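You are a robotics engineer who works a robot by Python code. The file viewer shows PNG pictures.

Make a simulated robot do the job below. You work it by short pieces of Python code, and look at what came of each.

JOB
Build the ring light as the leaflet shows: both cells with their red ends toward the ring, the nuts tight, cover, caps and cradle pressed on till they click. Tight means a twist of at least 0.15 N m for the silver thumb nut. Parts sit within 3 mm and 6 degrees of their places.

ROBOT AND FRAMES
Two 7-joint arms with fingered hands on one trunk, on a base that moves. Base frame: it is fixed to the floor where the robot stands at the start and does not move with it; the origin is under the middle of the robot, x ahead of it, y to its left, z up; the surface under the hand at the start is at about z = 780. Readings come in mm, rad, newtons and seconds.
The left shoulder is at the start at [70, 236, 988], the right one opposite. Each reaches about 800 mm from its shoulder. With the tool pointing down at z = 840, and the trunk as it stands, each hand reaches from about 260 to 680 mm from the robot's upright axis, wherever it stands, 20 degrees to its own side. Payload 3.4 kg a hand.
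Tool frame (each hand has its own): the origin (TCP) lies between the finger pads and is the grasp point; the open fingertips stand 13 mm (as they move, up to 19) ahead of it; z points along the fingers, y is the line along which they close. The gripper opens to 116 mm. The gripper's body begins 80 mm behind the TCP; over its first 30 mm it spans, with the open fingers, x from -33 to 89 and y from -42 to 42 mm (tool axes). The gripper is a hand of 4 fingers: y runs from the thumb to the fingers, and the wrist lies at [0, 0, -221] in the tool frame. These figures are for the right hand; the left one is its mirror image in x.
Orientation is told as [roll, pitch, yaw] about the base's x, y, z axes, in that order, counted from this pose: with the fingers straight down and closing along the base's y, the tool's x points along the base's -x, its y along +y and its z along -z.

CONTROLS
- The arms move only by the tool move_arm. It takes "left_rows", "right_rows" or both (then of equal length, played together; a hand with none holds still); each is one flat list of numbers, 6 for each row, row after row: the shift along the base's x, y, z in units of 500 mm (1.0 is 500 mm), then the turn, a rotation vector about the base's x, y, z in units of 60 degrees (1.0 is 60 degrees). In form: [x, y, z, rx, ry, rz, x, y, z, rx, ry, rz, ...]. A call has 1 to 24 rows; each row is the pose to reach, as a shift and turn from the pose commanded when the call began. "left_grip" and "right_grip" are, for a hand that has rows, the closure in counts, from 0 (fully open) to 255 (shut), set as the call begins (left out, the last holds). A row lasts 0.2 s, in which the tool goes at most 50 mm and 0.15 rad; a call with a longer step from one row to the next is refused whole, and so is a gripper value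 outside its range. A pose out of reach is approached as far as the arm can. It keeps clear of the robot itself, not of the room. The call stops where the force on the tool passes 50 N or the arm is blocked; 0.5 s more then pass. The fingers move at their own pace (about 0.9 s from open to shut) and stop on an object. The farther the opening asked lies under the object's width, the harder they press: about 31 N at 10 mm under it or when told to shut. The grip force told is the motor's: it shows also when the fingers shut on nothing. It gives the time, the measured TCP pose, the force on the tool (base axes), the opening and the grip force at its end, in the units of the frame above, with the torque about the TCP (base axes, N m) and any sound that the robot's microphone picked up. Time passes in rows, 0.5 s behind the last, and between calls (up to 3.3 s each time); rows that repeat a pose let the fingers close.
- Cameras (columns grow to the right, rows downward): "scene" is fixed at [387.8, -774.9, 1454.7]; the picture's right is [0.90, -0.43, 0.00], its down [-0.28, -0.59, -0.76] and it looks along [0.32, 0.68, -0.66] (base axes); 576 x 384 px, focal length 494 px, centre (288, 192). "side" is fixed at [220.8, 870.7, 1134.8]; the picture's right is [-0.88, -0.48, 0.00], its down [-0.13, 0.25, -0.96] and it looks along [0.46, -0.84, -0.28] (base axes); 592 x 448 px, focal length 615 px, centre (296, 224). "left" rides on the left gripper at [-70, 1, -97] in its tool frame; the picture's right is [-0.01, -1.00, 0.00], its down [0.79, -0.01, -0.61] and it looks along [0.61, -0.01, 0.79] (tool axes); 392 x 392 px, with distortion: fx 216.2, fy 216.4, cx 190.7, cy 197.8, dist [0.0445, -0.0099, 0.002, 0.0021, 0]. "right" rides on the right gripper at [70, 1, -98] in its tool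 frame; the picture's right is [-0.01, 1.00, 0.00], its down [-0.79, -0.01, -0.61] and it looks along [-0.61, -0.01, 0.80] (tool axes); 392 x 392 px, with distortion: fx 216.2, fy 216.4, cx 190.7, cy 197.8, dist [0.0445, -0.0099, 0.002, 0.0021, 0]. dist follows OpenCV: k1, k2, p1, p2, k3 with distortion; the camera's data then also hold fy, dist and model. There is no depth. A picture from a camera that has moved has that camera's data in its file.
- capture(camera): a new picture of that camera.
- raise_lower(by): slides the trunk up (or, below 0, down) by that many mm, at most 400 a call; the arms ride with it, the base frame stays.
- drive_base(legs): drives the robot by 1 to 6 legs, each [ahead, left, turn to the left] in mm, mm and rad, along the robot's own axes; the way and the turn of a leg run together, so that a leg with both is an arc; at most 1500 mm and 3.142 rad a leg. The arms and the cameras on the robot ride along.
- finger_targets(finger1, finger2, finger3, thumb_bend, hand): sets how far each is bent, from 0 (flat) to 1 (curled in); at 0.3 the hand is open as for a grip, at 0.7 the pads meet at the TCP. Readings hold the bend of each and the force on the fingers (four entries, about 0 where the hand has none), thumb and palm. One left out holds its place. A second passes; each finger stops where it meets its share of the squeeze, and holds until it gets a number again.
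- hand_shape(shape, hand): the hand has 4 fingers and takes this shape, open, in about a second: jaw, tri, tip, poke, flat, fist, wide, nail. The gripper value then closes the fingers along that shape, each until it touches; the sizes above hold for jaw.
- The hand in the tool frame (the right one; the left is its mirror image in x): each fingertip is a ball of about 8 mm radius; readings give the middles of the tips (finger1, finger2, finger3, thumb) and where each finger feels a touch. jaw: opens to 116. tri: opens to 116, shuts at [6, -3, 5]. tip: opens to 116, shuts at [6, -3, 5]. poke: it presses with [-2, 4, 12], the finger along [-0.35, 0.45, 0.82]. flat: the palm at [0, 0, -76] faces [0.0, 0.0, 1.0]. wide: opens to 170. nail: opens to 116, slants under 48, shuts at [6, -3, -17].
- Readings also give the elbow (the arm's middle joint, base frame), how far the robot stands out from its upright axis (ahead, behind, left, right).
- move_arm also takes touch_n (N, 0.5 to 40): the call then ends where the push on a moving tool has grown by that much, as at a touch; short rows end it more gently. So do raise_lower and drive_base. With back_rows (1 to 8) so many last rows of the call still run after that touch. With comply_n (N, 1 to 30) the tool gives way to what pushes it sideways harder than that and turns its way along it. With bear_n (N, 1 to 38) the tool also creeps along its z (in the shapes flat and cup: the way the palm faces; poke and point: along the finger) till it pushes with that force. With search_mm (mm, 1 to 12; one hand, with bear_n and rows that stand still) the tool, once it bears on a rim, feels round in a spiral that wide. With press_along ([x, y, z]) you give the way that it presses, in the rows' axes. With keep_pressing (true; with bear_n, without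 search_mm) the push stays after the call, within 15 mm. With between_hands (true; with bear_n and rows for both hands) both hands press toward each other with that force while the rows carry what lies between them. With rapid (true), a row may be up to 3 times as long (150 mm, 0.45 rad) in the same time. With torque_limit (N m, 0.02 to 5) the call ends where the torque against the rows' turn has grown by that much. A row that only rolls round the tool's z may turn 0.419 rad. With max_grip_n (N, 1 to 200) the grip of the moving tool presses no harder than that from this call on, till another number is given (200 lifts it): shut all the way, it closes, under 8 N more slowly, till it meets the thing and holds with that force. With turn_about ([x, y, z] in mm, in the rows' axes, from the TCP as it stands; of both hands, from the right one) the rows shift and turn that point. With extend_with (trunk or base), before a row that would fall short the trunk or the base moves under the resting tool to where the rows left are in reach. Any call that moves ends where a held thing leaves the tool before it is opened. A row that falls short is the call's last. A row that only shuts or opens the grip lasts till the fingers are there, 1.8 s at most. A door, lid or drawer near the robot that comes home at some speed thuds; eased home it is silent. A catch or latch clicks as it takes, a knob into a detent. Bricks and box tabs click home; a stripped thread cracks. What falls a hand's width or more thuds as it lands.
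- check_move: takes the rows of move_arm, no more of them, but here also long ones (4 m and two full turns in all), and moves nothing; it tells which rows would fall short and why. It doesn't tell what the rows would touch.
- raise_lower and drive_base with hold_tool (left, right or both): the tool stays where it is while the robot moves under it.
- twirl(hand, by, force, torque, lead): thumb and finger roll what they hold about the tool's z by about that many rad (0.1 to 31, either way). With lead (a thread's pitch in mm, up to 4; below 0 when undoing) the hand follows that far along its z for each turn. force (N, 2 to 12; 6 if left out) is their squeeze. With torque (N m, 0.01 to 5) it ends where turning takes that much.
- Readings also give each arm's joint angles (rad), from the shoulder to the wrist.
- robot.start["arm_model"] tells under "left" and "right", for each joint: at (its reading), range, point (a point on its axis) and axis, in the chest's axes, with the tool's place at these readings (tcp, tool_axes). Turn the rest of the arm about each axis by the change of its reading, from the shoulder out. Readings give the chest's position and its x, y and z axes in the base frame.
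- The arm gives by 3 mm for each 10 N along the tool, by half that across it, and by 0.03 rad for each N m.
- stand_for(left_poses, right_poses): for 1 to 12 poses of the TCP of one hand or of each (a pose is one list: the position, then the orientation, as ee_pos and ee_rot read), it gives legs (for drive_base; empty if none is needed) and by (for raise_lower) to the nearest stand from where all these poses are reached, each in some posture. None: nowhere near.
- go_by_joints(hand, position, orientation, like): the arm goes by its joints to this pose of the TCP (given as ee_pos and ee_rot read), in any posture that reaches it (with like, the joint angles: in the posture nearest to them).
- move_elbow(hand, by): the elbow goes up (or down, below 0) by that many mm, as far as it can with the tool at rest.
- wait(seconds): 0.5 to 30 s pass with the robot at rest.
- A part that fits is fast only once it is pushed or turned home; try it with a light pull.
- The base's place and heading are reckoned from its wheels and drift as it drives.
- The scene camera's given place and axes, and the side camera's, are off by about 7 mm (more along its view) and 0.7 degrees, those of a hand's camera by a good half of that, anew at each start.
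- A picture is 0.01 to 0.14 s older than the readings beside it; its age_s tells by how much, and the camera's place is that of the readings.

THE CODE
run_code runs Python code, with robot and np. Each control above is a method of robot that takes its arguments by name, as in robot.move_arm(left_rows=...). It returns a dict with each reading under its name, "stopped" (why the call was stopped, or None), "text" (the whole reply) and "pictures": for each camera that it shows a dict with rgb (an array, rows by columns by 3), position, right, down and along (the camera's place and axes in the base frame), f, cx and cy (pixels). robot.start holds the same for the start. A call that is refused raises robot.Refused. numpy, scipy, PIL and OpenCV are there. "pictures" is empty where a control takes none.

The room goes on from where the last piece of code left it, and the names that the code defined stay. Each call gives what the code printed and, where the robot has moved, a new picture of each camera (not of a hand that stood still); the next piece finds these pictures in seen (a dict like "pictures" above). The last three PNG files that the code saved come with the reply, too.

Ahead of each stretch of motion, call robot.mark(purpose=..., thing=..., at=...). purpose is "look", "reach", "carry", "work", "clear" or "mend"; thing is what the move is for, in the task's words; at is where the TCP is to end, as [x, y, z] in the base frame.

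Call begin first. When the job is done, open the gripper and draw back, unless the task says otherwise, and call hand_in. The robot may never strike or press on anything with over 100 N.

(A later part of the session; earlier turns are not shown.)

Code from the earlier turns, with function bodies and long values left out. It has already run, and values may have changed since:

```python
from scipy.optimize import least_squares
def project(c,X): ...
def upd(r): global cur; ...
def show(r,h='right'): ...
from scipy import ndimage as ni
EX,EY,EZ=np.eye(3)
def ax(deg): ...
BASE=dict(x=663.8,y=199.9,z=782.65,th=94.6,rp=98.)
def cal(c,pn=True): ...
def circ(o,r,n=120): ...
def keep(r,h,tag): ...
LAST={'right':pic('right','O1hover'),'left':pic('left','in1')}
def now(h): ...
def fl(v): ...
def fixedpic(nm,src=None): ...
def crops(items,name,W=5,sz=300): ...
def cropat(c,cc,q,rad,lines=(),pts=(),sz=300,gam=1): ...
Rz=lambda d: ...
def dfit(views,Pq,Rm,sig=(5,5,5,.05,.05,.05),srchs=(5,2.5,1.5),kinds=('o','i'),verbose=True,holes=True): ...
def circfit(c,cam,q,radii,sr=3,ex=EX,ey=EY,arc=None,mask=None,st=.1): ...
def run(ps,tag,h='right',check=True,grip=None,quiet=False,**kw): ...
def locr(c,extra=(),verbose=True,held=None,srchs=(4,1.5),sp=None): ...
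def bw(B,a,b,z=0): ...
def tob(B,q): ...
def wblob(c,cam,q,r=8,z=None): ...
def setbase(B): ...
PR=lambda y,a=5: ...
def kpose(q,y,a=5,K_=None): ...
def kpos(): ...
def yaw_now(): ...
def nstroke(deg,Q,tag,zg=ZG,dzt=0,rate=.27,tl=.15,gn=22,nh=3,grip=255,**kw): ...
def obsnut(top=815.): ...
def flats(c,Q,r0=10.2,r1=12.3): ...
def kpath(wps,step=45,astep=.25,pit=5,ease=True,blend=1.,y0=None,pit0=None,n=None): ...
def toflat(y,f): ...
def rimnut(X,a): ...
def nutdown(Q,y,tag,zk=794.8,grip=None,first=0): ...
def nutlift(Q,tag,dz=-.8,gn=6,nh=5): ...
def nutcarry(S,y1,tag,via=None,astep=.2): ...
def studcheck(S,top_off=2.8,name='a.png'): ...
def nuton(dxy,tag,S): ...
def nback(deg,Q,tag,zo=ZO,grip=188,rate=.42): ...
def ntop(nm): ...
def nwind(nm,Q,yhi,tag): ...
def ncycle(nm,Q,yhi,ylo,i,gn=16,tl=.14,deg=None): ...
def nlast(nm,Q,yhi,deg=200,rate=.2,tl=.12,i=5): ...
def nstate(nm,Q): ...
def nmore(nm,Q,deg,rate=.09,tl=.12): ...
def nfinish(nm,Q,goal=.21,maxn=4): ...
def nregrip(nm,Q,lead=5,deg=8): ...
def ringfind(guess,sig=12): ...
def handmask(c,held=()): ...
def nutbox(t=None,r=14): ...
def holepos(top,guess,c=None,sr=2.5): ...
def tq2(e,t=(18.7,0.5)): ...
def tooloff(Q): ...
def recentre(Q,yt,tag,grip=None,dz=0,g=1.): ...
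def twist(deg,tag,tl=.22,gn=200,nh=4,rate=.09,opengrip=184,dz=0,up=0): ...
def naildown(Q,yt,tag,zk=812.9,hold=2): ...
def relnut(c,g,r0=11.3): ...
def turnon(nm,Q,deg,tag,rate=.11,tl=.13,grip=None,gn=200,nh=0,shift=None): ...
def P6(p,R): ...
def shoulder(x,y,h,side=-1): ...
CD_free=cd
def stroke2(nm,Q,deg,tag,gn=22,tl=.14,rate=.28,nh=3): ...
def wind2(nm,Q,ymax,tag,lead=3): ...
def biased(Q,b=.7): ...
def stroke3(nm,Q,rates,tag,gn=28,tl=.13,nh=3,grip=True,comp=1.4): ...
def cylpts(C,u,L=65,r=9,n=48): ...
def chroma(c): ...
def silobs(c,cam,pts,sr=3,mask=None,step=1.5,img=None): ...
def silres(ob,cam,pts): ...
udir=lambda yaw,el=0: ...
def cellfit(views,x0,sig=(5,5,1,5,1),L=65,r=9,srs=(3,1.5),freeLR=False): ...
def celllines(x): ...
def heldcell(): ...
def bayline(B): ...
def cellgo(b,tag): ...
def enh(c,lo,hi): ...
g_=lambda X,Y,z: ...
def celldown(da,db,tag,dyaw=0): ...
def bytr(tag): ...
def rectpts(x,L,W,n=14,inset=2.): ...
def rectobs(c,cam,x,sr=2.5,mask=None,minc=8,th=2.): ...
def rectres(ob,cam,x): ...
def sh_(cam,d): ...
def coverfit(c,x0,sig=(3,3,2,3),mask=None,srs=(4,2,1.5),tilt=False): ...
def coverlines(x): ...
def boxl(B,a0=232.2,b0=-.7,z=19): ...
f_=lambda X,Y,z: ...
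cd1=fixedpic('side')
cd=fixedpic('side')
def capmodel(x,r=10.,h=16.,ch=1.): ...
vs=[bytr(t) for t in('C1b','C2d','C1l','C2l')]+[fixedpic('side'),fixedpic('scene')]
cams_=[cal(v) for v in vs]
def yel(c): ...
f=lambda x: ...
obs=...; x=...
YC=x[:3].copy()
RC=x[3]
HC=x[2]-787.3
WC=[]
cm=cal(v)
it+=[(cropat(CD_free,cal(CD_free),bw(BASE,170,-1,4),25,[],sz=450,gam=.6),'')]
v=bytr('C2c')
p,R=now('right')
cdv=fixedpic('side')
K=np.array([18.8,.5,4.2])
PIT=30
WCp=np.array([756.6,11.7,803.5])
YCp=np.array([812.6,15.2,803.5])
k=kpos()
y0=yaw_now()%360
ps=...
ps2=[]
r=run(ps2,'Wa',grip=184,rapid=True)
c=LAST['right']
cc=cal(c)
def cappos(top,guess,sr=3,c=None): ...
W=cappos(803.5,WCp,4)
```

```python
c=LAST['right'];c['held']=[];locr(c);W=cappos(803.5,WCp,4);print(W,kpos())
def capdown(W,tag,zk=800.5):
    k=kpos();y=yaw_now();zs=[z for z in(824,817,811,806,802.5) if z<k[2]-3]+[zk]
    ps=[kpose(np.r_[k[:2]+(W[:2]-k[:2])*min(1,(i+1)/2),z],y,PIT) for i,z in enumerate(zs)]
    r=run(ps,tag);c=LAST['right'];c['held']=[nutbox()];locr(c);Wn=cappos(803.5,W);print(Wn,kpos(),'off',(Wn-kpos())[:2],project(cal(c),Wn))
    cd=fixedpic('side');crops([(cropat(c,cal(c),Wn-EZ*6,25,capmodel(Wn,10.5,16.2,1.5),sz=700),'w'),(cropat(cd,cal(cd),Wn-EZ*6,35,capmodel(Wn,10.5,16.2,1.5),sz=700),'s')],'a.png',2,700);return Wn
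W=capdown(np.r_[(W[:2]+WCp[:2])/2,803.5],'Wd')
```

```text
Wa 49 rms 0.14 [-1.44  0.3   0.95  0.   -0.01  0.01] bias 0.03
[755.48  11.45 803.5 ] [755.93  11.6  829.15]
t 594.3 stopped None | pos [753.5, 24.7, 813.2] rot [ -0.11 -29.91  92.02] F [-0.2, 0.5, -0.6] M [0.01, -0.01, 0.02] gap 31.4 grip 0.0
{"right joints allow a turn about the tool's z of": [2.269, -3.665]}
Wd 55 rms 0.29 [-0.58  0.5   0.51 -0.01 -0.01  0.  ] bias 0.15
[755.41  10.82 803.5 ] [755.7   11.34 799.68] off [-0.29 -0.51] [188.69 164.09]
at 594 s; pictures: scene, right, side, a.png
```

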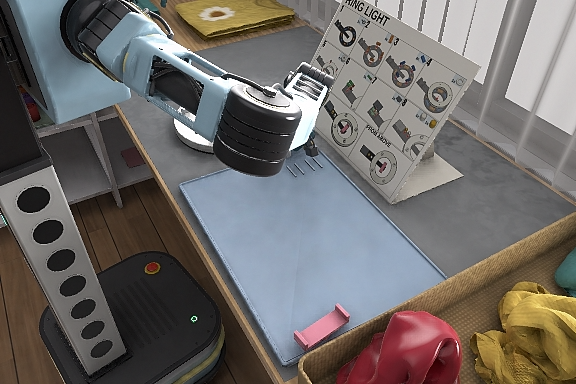

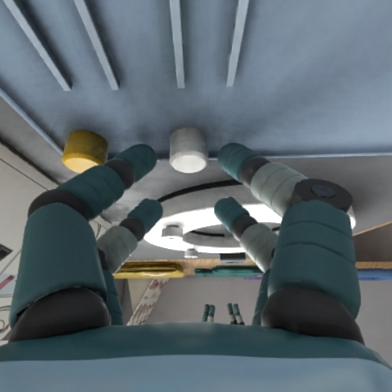

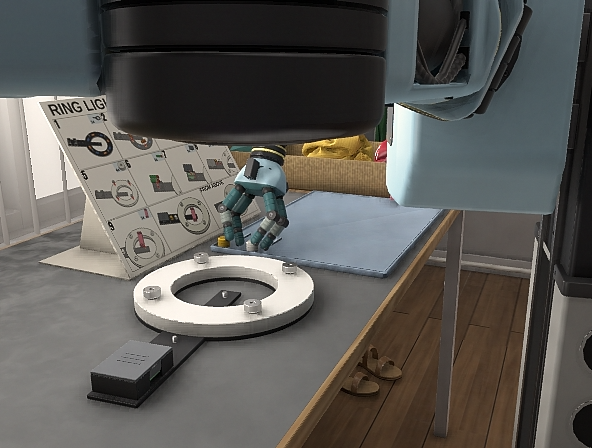

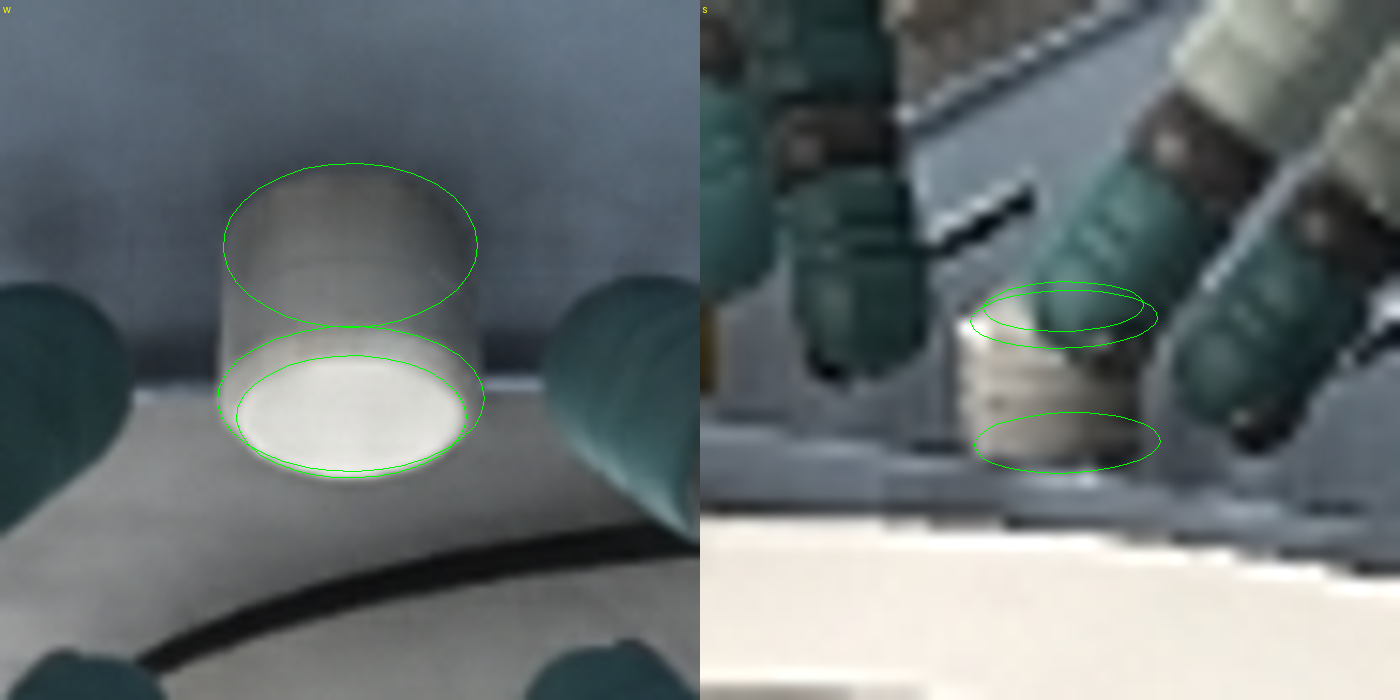

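```python
def caplift(W,tag,thing,a):
    p,R=now('right');d=np.r_[(W[:2]-kpos()[:2])*.6,0]
    ps=[(p+d,R)]*4+[(p+d+EZ*u,R) for u in(4,12,24)]
    robot.mark(purpose='carry',thing=thing,at=fl(kpose(bw(BASE,a,0,13),BASE['th'],PIT)[0]))
    r=run(ps,tag,grip=255,max_grip_n=7);c=LAST['right'];print(r['right_finger forces'],r['right_fingertips'])
    k=kpos();Wh=cappos(k[2]+3.4,k);print('off',(Wh-k)[:2],project(cal(c),Wh))
    cd=fixedpic('side');crops([(cropat(c,cal(c),Wh-EZ*6,25,capmodel(Wh,10.5,16.2,1.5),sz=700),'w'),(cropat(cd,cal(cd),Wh-EZ*6,35,capmodel(Wh,10.5,16.2,1.5),sz=700),'s')],'a.png',2,700);return r
r=caplift(W,'Wl','white cap',145)
```

```text
t 596.6 stopped None | pos [753.2, 24.7, 838.0] rot [ -0.23 -29.85  92.02] F [0.9, -0.1, 1.0] M [-0.01, -0.03, -0.01] gap 11.8 grip 7.1
{'right_touch': [[17.9, 11.7, 4.0], None, None, [19.1, -8.9, 4.0]], "right joints allow a turn about the tool's z of": [2.269, -3.665]}
[6.0, 0.1, 0.0, 0.1, 6.0, 0.0] [[19.5, 17.3, 3.7], [-18.9, 6.5, 3.3], [-19.2, -5.5, 4.4], [19.3, -14.7, 3.6]]
off [-0.25  0.25] [188.59 164.17]
at 597 s; pictures: scene, right, side, a.png
```

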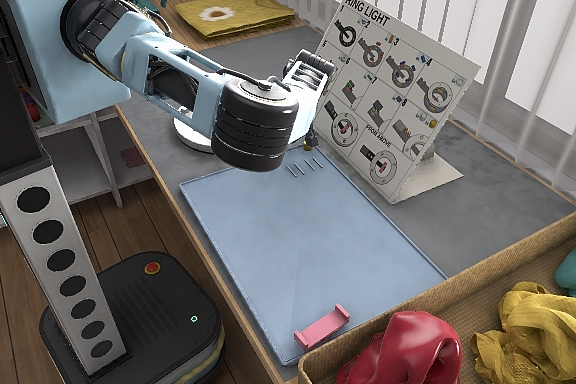

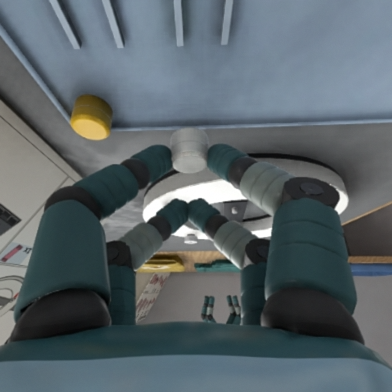

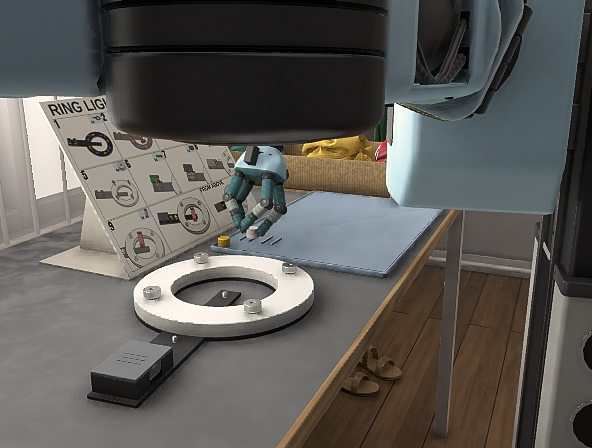

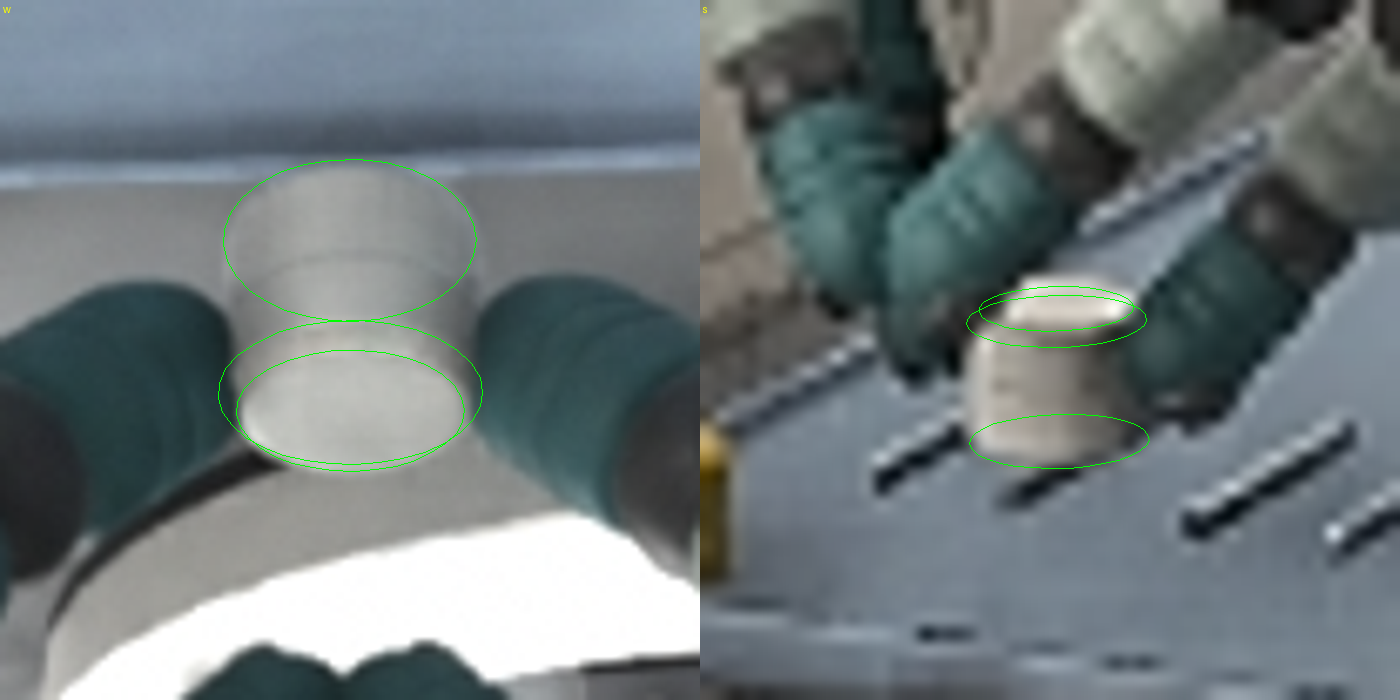

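```python
def boxfix(B):
    """ring centre from its edges, heading from the cover's outline (side camera)"""
    cd=fixedpic('side');cam=cal(cd);B=dict(B)
    a2,b2,ob=dfit([(cd,cam,None)],np.array([B['x']-.3,B['y'],802.4]),Rz(B['th']-45),sig=(10,10,.1,.001,.001,.05),srchs=(4,3,1.5),holes=False,verbose=False);B['x'],B['y']=a2[0]+.3,a2[1]-.2
    w=wblob(cd,cam,bw(B,177.3,-.7,5),r=6);print('post side',tob(B,w));return B,w
B,w=boxfix(BASE);print(B);B0=dict(BASE)
w0=wblob(CD_free,cal(CD_free),bw(dict(BASE,x=687.7,y=194.63,th=100.38),177.3,-.7,5),r=6);t0=tob(dict(BASE,x=687.7,y=194.63,th=100.38),w0);print('ref',t0)
t1=tob(B,w);B['th']+=float(np.degrees((t1[1]-t0[1])/177));setbase(B);print(BASE)
def capcarry(a,tag,zh=830):
    k=kpos();S=bw(BASE,a,-.7,0);y0=yaw_now()
    ps=kpath([(np.r_[k[:2]+[-6,25],848],y0+1),(np.r_[S[:2]+[10,-35],850],BASE['th']),(np.r_[S[:2],zh],BASE['th'])],step=40,astep=.13,pit=PIT,blend=.7);print(len(ps))
    r=run(ps,tag);c=LAST['right'];c['held']=[nutbox(r=16)];locr(c);cc=cal(c);print(r['right_finger forces'])
    k=kpos();Wh=cappos(k[2]+3.4,k);print('K',tob(BASE,k),'cap',tob(BASE,Wh))
    pm=[circ(S,3.25,16),circ(S+EZ*8,3.25,16),circ(S+EZ*9,2.25,16)]
    cd=fixedpic('side');crops([(cropat(c,cc,S+EZ*18,32,capmodel(Wh,10.5,16.2,1.5)+pm,sz=900,gam=.7),'w'),(cropat(cd,cal(cd),S+EZ*22,40,capmodel(Wh,10.5,16.2,1.5)+pm,sz=900),'s')],'a.png',2,900);return Wh
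Wh=capcarry(145,'Wc')
```

```text
Traceback (most recent call last):
  File "code246", line 7, in <module>
    B,w=boxfix(BASE);print(B);B0=dict(BASE)
        ~~~~~~^^^^^^
  File "code246", line 6, in boxfix
    w=wblob(cd,cam,bw(B,177.3,-.7,5),r=6);print('post side',tob(B,w));return B,w
                                                            ~~~^^^^^
  File "code124", line 5, in tob
    e1,e2=ax(B['th']);d=np.array(q)-[B['x'],B['y'],B['z']];return np.array([d@e1,d@e2,d[2]])
                        ~~~~~~~~~~~^~~~~~~~~~~~~~~~~~~~~~~
TypeError: unsupported operand type(s) for -: 'NoneType' and 'float'
at 597 s; pictures: none, as the robot has not moved
```

```python
BREF=dict(BASE,x=687.7,y=194.63,th=100.38)
def boxfix(B):
    cd=fixedpic('side');cam=cal(cd);B=dict(B)
    a2,b2,ob=dfit([(cd,cam,None)],np.array([B['x']-.3,B['y'],802.4]),Rz(B['th']-45),sig=(10,10,.1,.001,.001,.05),srchs=(4,3,1.5),holes=False,verbose=False);B['x'],B['y']=a2[0]+.3,a2[1]-.2
    g0=ni.gaussian_filter(np.asarray(CD_free['rgb']).astype(np.float32).mean(2),.7);g1=ni.gaussian_filter(np.asarray(cd['rgb']).astype(np.float32).mean(2),.7)
    A,Bb=np.meshgrid(np.arange(270,292,.7),np.arange(-38,38,.7));Z=np.full_like(A,-2.);u0=project(cam,bw(BREF,A,Bb,Z));v0=ni.map_coordinates(g0,[u0[...,1],u0[...,0]],order=1);v0=(v0-v0.mean())/v0.std()
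    ths=np.arange(B['th']-2.5,B['th']+2.5,.05);sc=[]
    for t in ths:
        u=project(cam,bw(dict(B,th=t),A,Bb,Z));v=ni.map_coordinates(g1,[u[...,1],u[...,0]],order=1);sc.append((v0*(v-v.mean())/v.std()).mean())
    B['th']=float(ths[np.argmax(sc)]);print('base %.2f %.2f th %.2f corr %.3f'%(B['x'],B['y'],B['th'],max(sc)));return B
B=boxfix(BASE);setbase(B)
def capcarry(a,tag,zh=830):
    k=kpos();S=bw(BASE,a,-.7,0);y0=yaw_now()
    ps=kpath([(np.r_[k[:2]+[-6,25],848],y0+1),(np.r_[S[:2]+[10,-35],850],BASE['th']),(np.r_[S[:2],zh],BASE['th'])],step=40,astep=.13,pit=PIT,blend=.7);print(len(ps))
    r=run(ps,tag);c=LAST['right'];c['held']=[nutbox(r=16)];locr(c);cc=cal(c);print(r['right_finger forces'])
    k=kpos();Wh=cappos(k[2]+3.4,k);print('K',tob(BASE,k),'cap',tob(BASE,Wh))
    pm=[circ(S,3.25,16),circ(S+EZ*8,3.25,16),circ(S+EZ*9,2.25,16)]
    cd=fixedpic('side');crops([(cropat(c,cc,S+EZ*18,32,capmodel(Wh,10.5,16.2,1.5)+pm,sz=900,gam=.7),'w'),(cropat(cd,cal(cd),S+EZ*22,40,capmodel(Wh,10.5,16.2,1.5)+pm,sz=900),'s')],'a.png',2,900);return Wh
if abs(B['th']-99.6)<1.5: Wh=capcarry(145,'Wc')
```

```text
base 687.59 196.05 th 99.55 corr 0.998
10
t 599.9 stopped None | pos [659.5, 350.9, 845.8] rot [  0.11 -29.97  99.24] F [0.2, -0.1, 0.6] M [0.0, 0.02, 0.01] gap 11.8 grip 6.7
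{'right_touch': [[18.1, 12.0, 3.4], None, None, [19.5, -8.8, 4.7]], "right joints allow a turn about the tool's z of": [1.92, -4.712]}
Wc 28 rms 0.13 [-0.31 -0.11 -0.47 -0.    0.   -0.  ] bias 0.05
[5.8, 0.0, 0.1, 0.0, 5.8, 0.1]
K [144.17   0.4   46.49] cap [144.09   0.67  49.89]
at 600 s; pictures: scene, right, side, a.png
```

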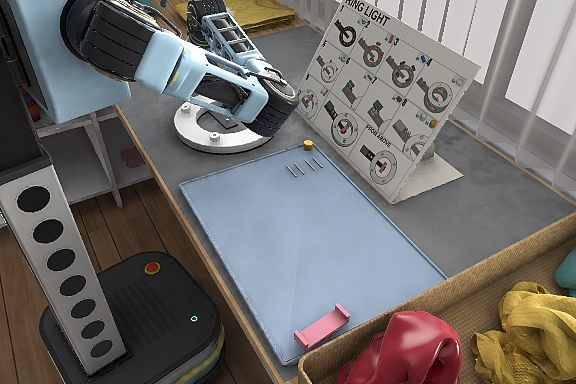

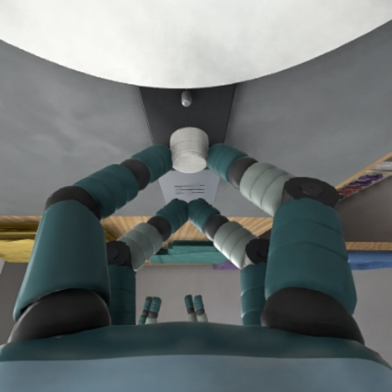

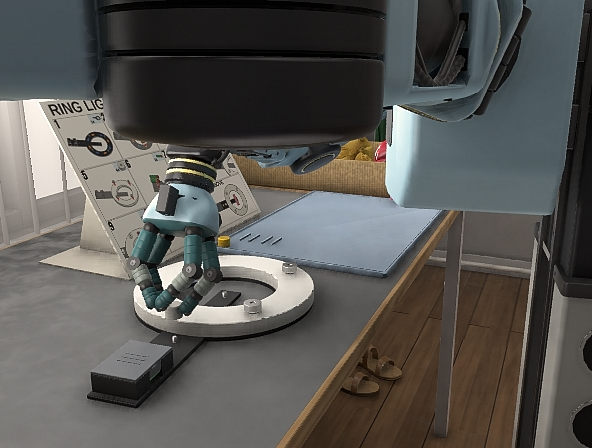

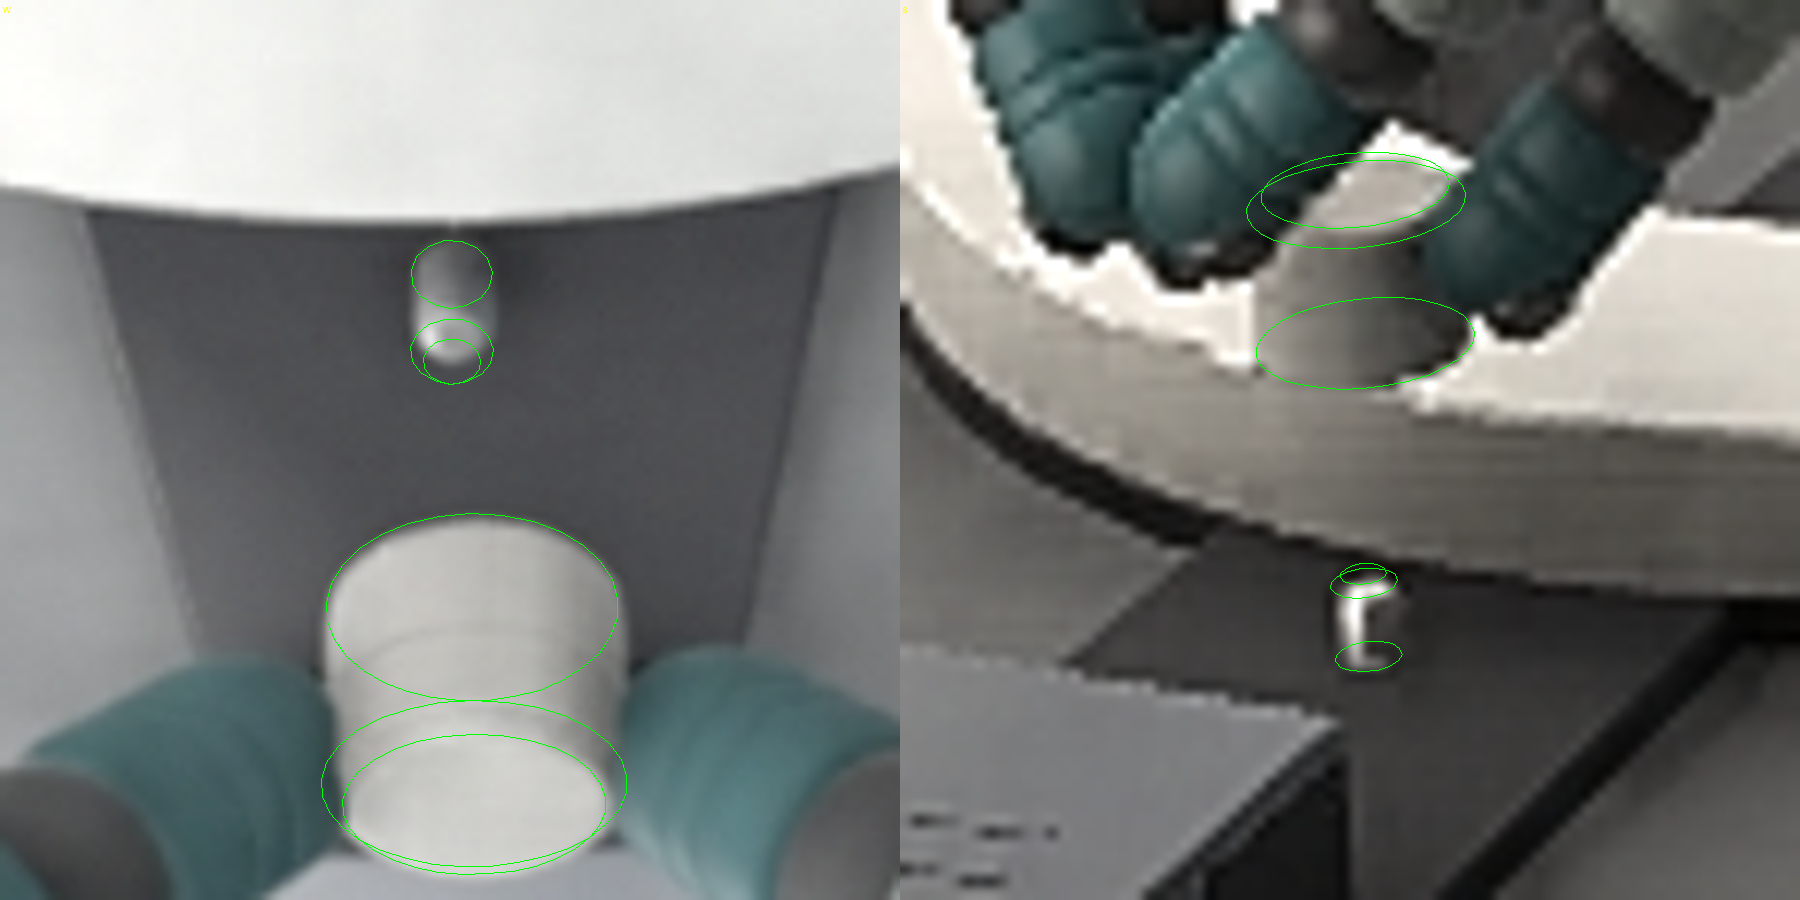

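```python
def capon(da,db,tag,a):
    p,R=now('right');k=kpos();e1,e2=ax(BASE['th']);d=e1*da+e2*db
    ps=[(p+d+EZ*(z-k[2]),R) for z in(826,821,816,812,809,807,805,803,801,799,797,795,793.5)]
    r=run(ps,tag,touch_n=5);c=LAST['right'];c['held']=[nutbox(r=16)];locr(c);cc=cal(c);print(r['right_finger forces'],r['right_fingertips'])
    k=kpos();Wh=cappos(k[2]+3.4,k);print('K',tob(BASE,k),'cap',tob(BASE,Wh),project(cc,Wh));S=bw(BASE,a,-.4,16.2)
    cd=fixedpic('side');crops([(cropat(c,cc,S-EZ*8,28,capmodel(S,10.5,16.2,1.5),sz=800,gam=.7),'w'),(cropat(cd,cal(cd),S-EZ*4,32,capmodel(S,10.5,16.2,1.5),sz=800),'s')],'a.png',2,800);return r
r=capon(.9,-1.05,'We',145)
```

```text
t 603.0 stopped stopped in row 13 (right hand): the force on the tool changed by as much as was asked; the commanded pose now lies on the row's line, as far along as the tool got | pos [662.2, 350.7, 812.6] rot [  0.11 -29.97  99.24] F [-0.2, -0.3, 2.6] M [0.0, 0.05, -0.02] gap 11.9 grip 6.9
{'right_touch': [[18.0, 12.5, 4.5], None, None, [18.8, -9.4, 4.1]], "right joints allow a turn about the tool's z of": [2.094, -4.712], 'stopped in row 13 (right hand)': "the force on the tool changed by as much as was asked; the commanded pose now lies on the row's line, as far along as the tool got"}
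We 19 rms 0.12 [ 0.74  0.29 -0.39  0.   -0.01  0.  ] bias 0.05
[7.2, 0.1, 0.1, 0.1, 6.5, 0.1] [[18.3, 17.7, 3.9], [-18.9, 6.5, 3.3], [-19.2, -5.5, 4.4], [19.1, -14.4, 3.9]]
K [144.53  -1.42  13.1 ] cap [146.01  -0.91  16.5 ] [189.17 165.36]
at 603 s; pictures: scene, right, side, a.png
```

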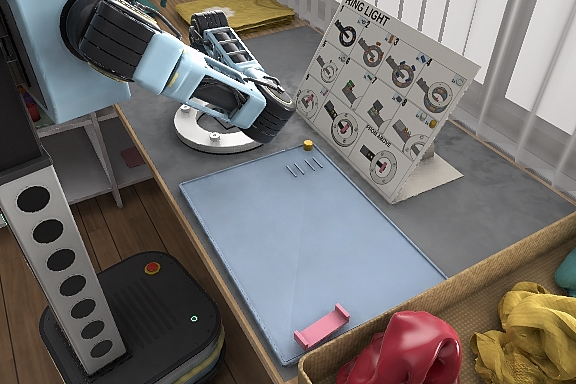

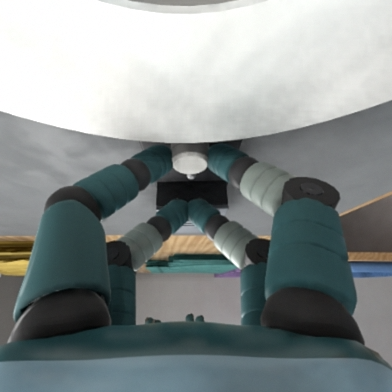

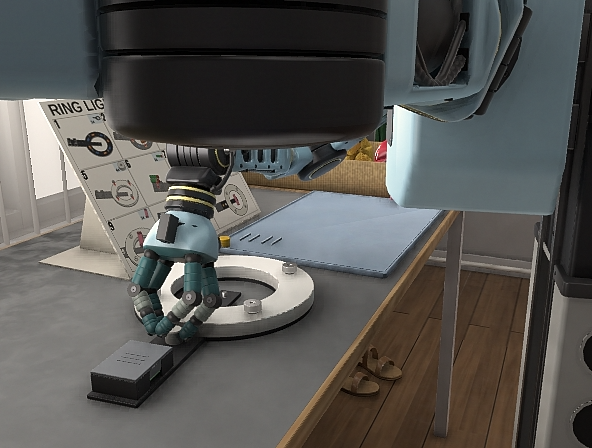

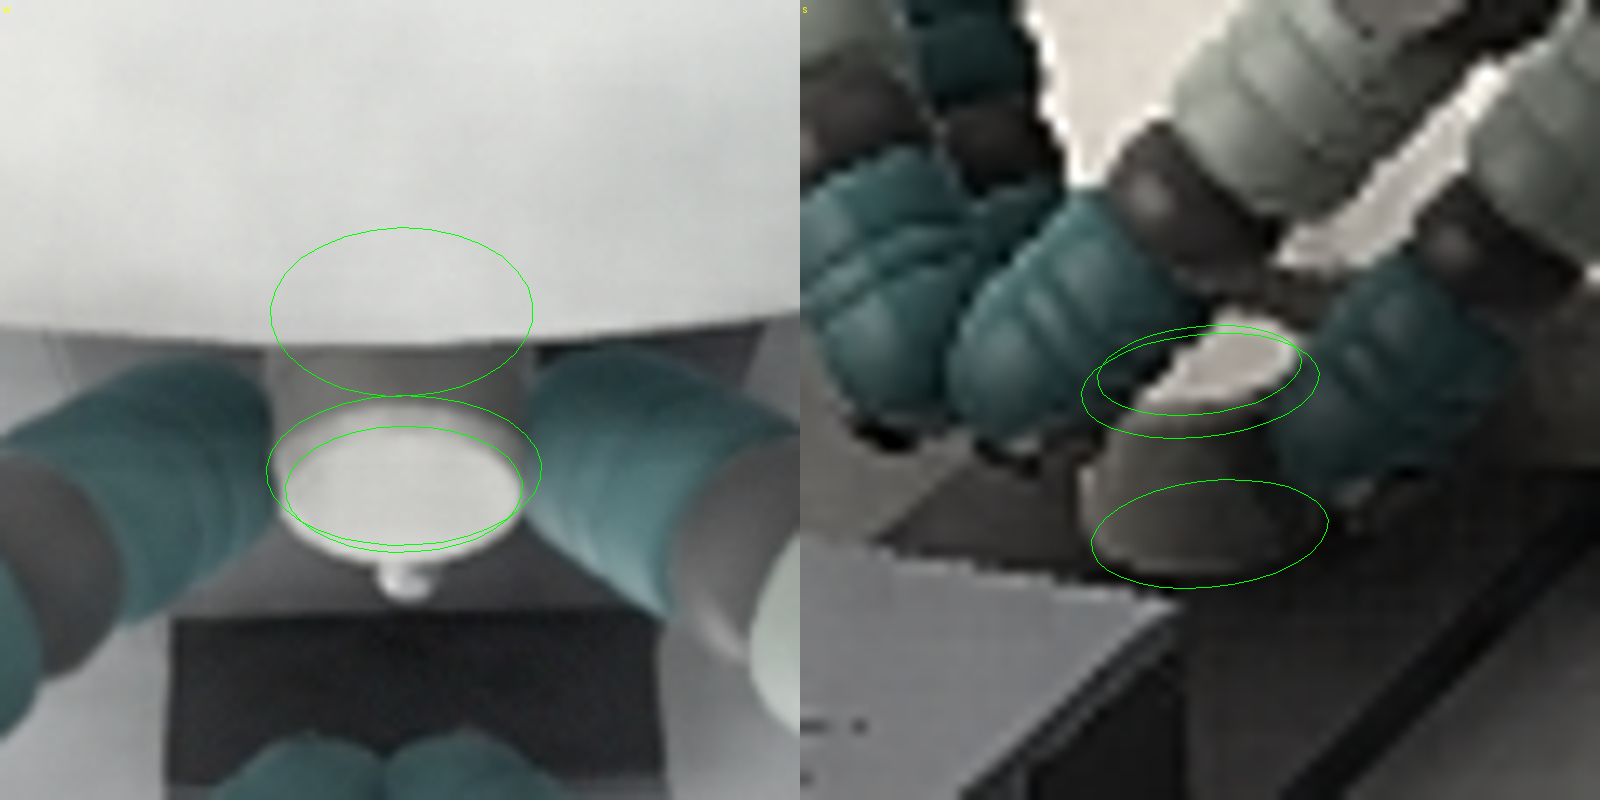

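```python
def cappress(tag,a,thing,dz=5.5,gn=15,tn=12):
    p,R=now('right');robot.mark(purpose='work',thing=thing,at=fl(p-EZ*1.5))
    ps=[(p,R)]+[(p-EZ*z,R) for z in np.linspace(0,dz,4)[1:]]
    r=run(ps,tag,grip=255,max_grip_n=gn,touch_n=tn);c=LAST['right'];c['held']=[nutbox(r=16)];locr(c);cc=cal(c);print(r['right_finger forces'],r['right_fingertips'])
    k=kpos();print('K',tob(BASE,k));S=bw(BASE,a,-.4,16.2)
    cd=fixedpic('side');crops([(cropat(c,cc,S-EZ*8,28,capmodel(S,10.5,16.2,1.5),sz=800,gam=.7),'w'),(cropat(cd,cal(cd),S-EZ*4,32,capmodel(S,10.5,16.2,1.5),sz=800),'s')],'a.png',2,800);return r
r=cappress('Wp',145,'white cap')
```

```text
t 604.2 stopped None | pos [661.8, 350.8, 809.5] rot [  0.23 -29.85  99.24] F [-0.8, -1.4, 11.4] M [-0.2, 0.03, 0.0] gap 11.2 grip 14.7
{'right_touch': [[17.7, 11.7, 4.7], None, None, [19.6, -8.3, 4.2]], "right joints allow a turn about the tool's z of": [2.094, -4.712], 'heard': 'snap'}
Wp 17 rms 0.16 [-0.26  0.8   0.03  0.    0.   -0.  ] bias 0.04
[16.6, 0.0, 0.0, 0.0, 14.2, 0.1] [[18.9, 17.9, 4.0], [-18.5, 5.1, 2.8], [-19.5, -4.3, 4.5], [17.9, -13.6, 3.5]]
K [144.31  -1.44  10.78]
at 604 s; pictures: scene, side, a.png
```

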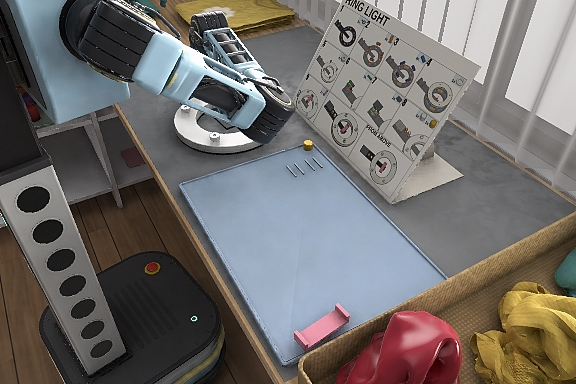

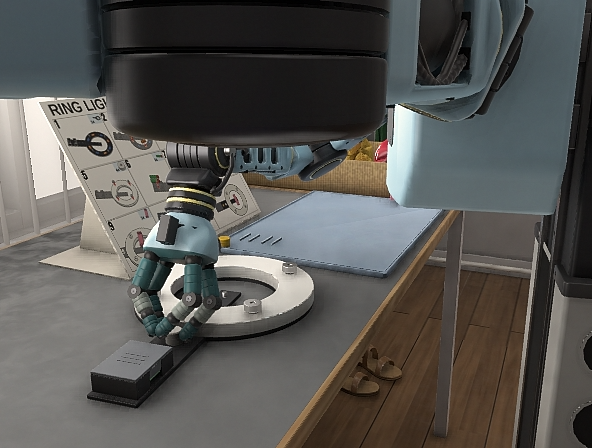

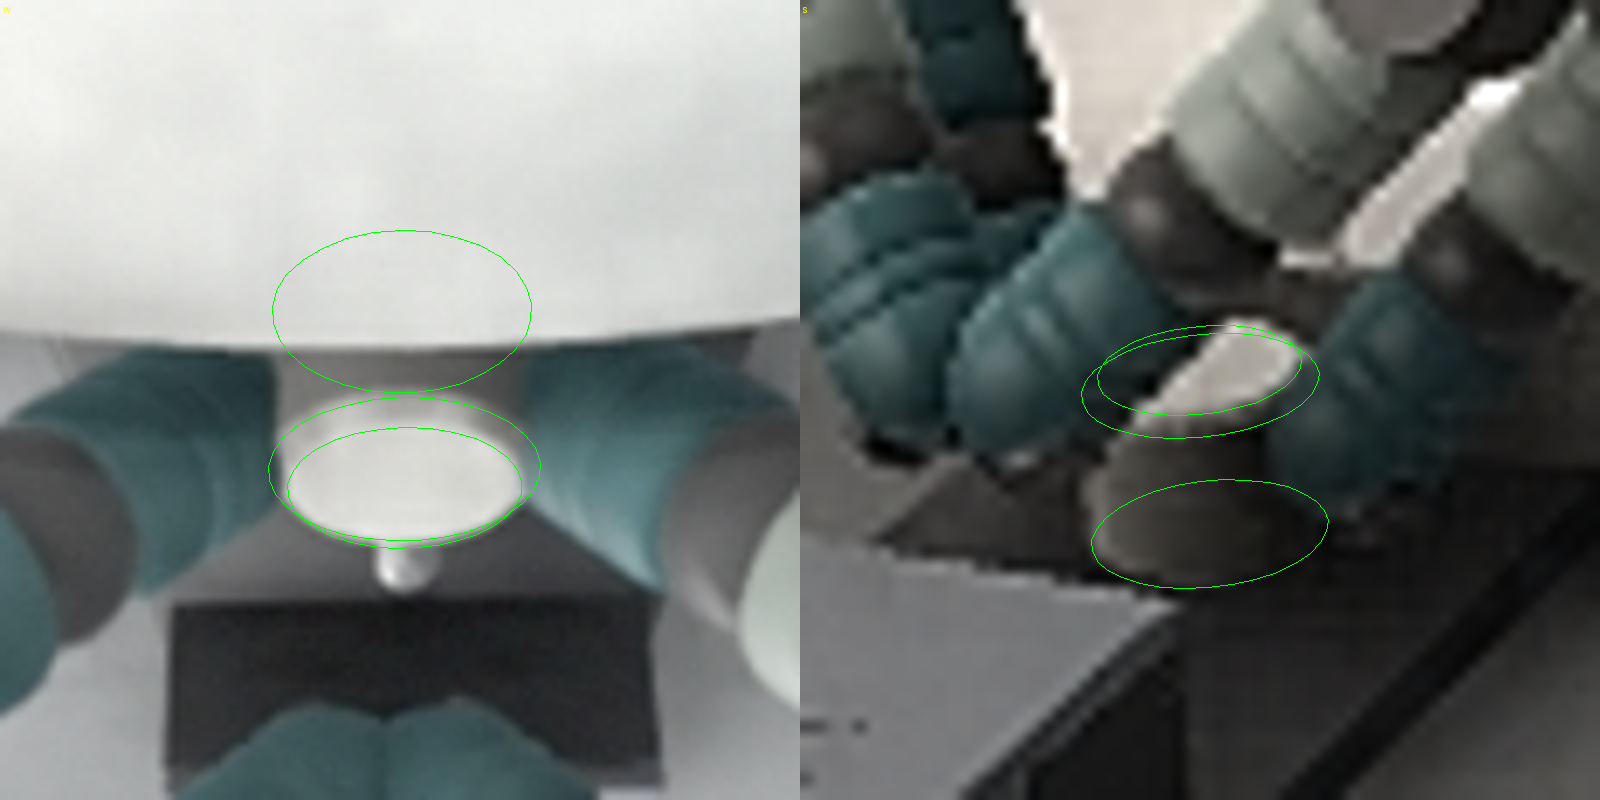

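```python
def lightpull(tag,dz):
    r=upd(robot.move_arm(right_rows=[0,0,dz*.6/500,0,0,0]+[0,0,dz/500,0,0,0]*3));keep(r,'right',tag);show(r);print({k_:v for k_,v in r.items() if k_ in('right_mean force','heard')},tob(BASE,kpos()));return r
r=lightpull('Wq',6.2)
S=bw(BASE,145,-.4,16.2);cd=fixedpic('side');cropat(cd,cal(cd),S-EZ*4,32,capmodel(S,10.5,16.2,1.5),sz=800).save('a.png')
```

```text
t 605.1 stopped None | pos [661.8, 350.7, 810.4] rot [  0.17 -29.97  99.06] F [-1.7, -1.4, -1.7] M [0.0, 0.03, -0.01] gap 10.8 grip 14.8
{'right_mean force': [-1.23, -0.9, -1.03]} [144.06  -1.47  11.97]
at 605 s; pictures: scene, side, a.png
```

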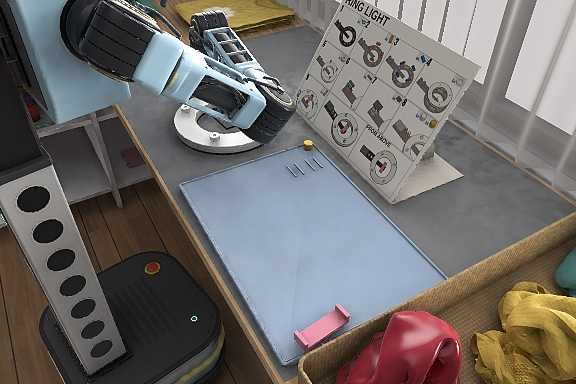

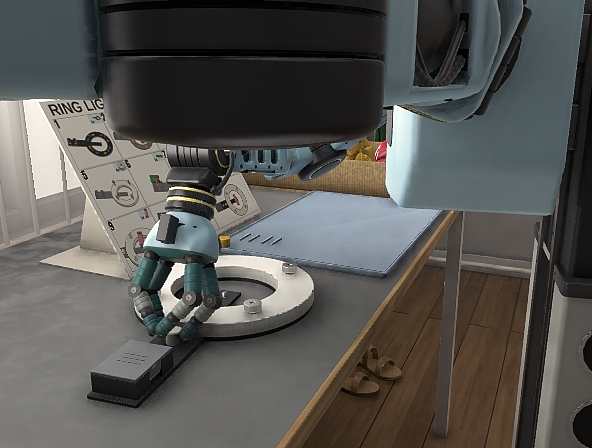

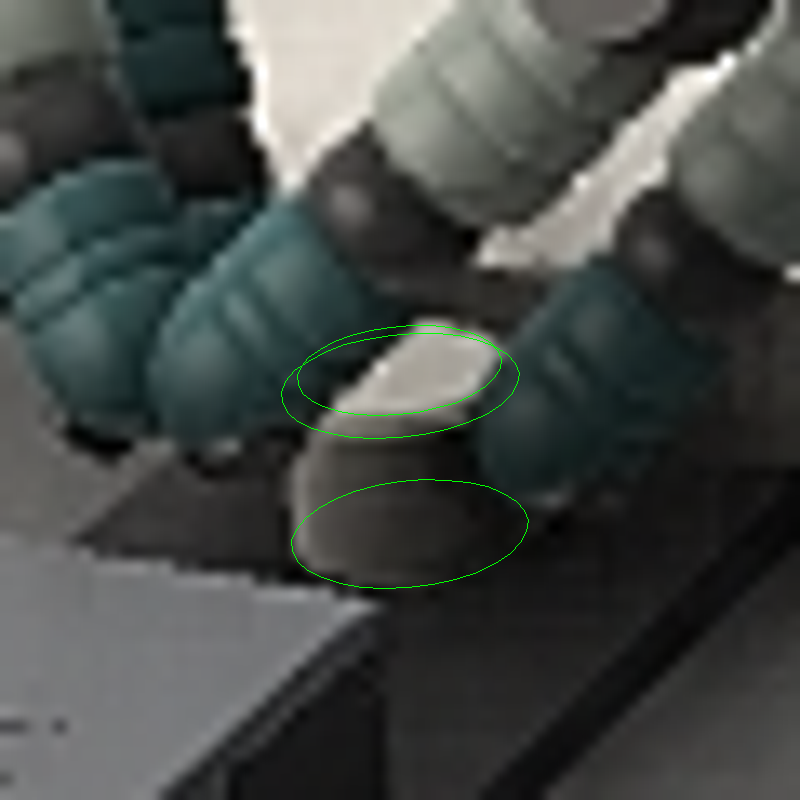

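```python
p,R=now('right');k=kpos();robot.mark(purpose='reach',thing='yellow cap',at=fl(kpose(YCp-EZ*3,92,PIT)[0]))
ps=[(p-EZ*.5,R),(p+EZ*2,R)]+kpath([(k+EZ*42,BASE['th']),(np.r_[k[:2]+[20,-45],852],98),(np.r_[YCp[:2]+[-14,30],850],92),(np.r_[YCp[:2]+[-.8,-.3],828],92)],step=40,astep=.13,pit=PIT,blend=.6);print(len(ps))
r=run(ps,'Ya',grip=186);c=LAST['right'];c['held']=[];B=boxfix(BASE);setbase(B);locr(c);cc=cal(c)
Y=cappos(803.5,YCp,4);print(Y,kpos(),yaw_now());cd=fixedpic('side');S=bw(BASE,145,-.4,16.2)
crops([(cropat(c,cc,Y-EZ*6,22,capmodel(Y,10.5,16.2,1.5),sz=700),'y'),(cropat(cd,cal(cd),S-EZ*4,32,capmodel(S,10.5,16.2,1.5),sz=700,gam=.7),'white')],'a.png',2,700)
```

```text
14
t 609.9 stopped None | pos [810.3, 29.0, 844.4] rot [ -0.11 -29.97  92.19] F [0.3, -0.4, 0.8] M [-0.01, -0.07, 0.0] gap 32.3 grip 0.2
{"right joints allow a turn about the tool's z of": [2.269, -3.665]}
base 687.55 196.09 th 99.55 corr 0.998
Ya 32 rms 0.15 [ 0.03  0.74  0.41  0.01 -0.01 -0.  ] bias 0.13
[812.23  15.57 803.5 ] [812.01  16.77 830.26] 92.22188832111067
at 610 s; pictures: scene, right, side, a.png
```

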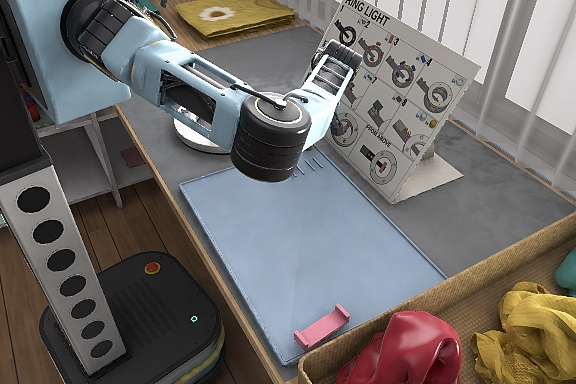

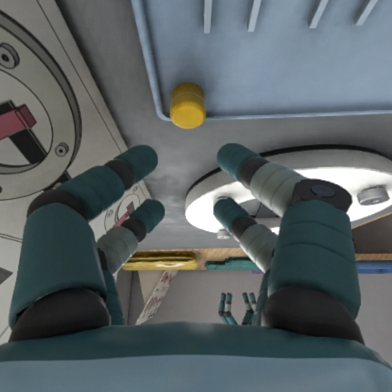

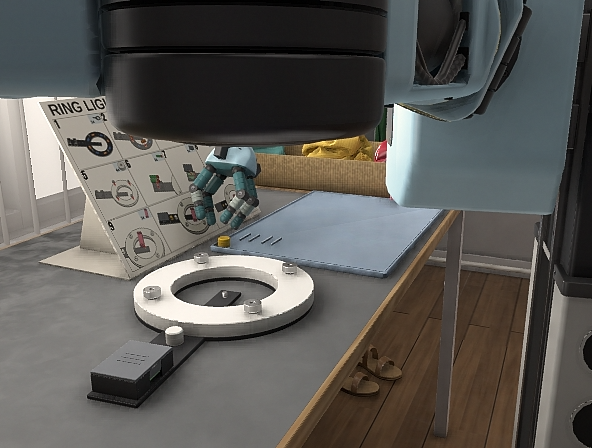

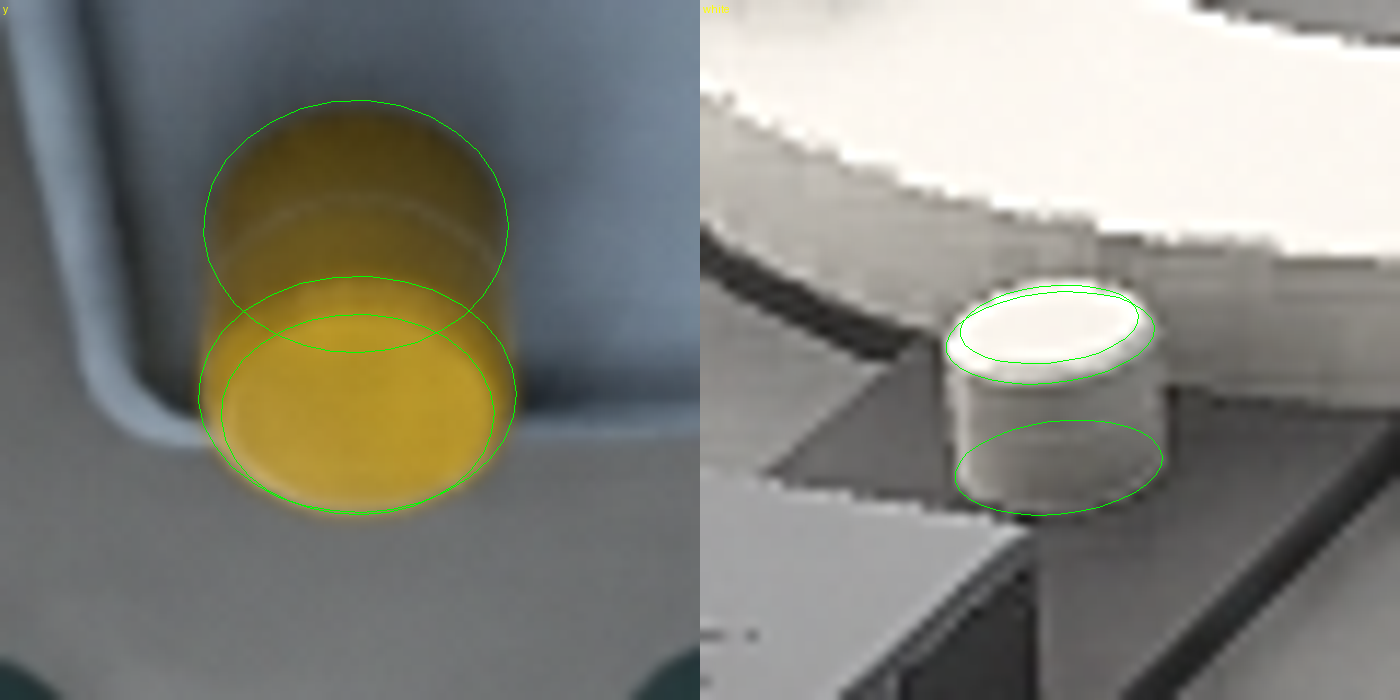

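```python
k=kpos();y=yaw_now();PIT=35
ps=[kpose(np.r_[k[:2]+(Y[:2]-k[:2])*min(1,(i+1)/2),z],y,30+5*min(1,(i+1)/3)) for i,z in enumerate((824,817,811,806,802.5,800.9))]
r=run(ps,'Yd');c=LAST['right'];c['held']=[nutbox()];locr(c);Yn=cappos(803.5,Y);print(Yn,kpos(),'off',(Yn-kpos())[:2],project(cal(c),Yn))
cd=fixedpic('side');crops([(cropat(c,cal(c),Yn-EZ*6,25,capmodel(Yn,10.5,16.2,1.5),sz=700),'w'),(cropat(cd,cal(cd),Yn-EZ*6,35,capmodel(Yn,10.5,16.2,1.5),sz=700),'s')],'a.png',2,700)
```

```text
t 611.4 stopped None | pos [809.9, 27.5, 818.0] rot [  0.   -35.24  92.25] F [-0.4, 0.9, 0.1] M [-0.03, 0.0, 0.03] gap 32.3 grip 0.0
{"right joints allow a turn about the tool's z of": [2.443, -3.491]}
Yd 37 rms 0.26 [-0.79  0.1   1.37 -0.01  0.02  0.01] bias 0.66
[811.98  14.57 803.5 ] [811.99  13.65 802.54] off [-0.02  0.92] [188.11 160.87]
at 611 s; pictures: scene, right, side, a.png
```

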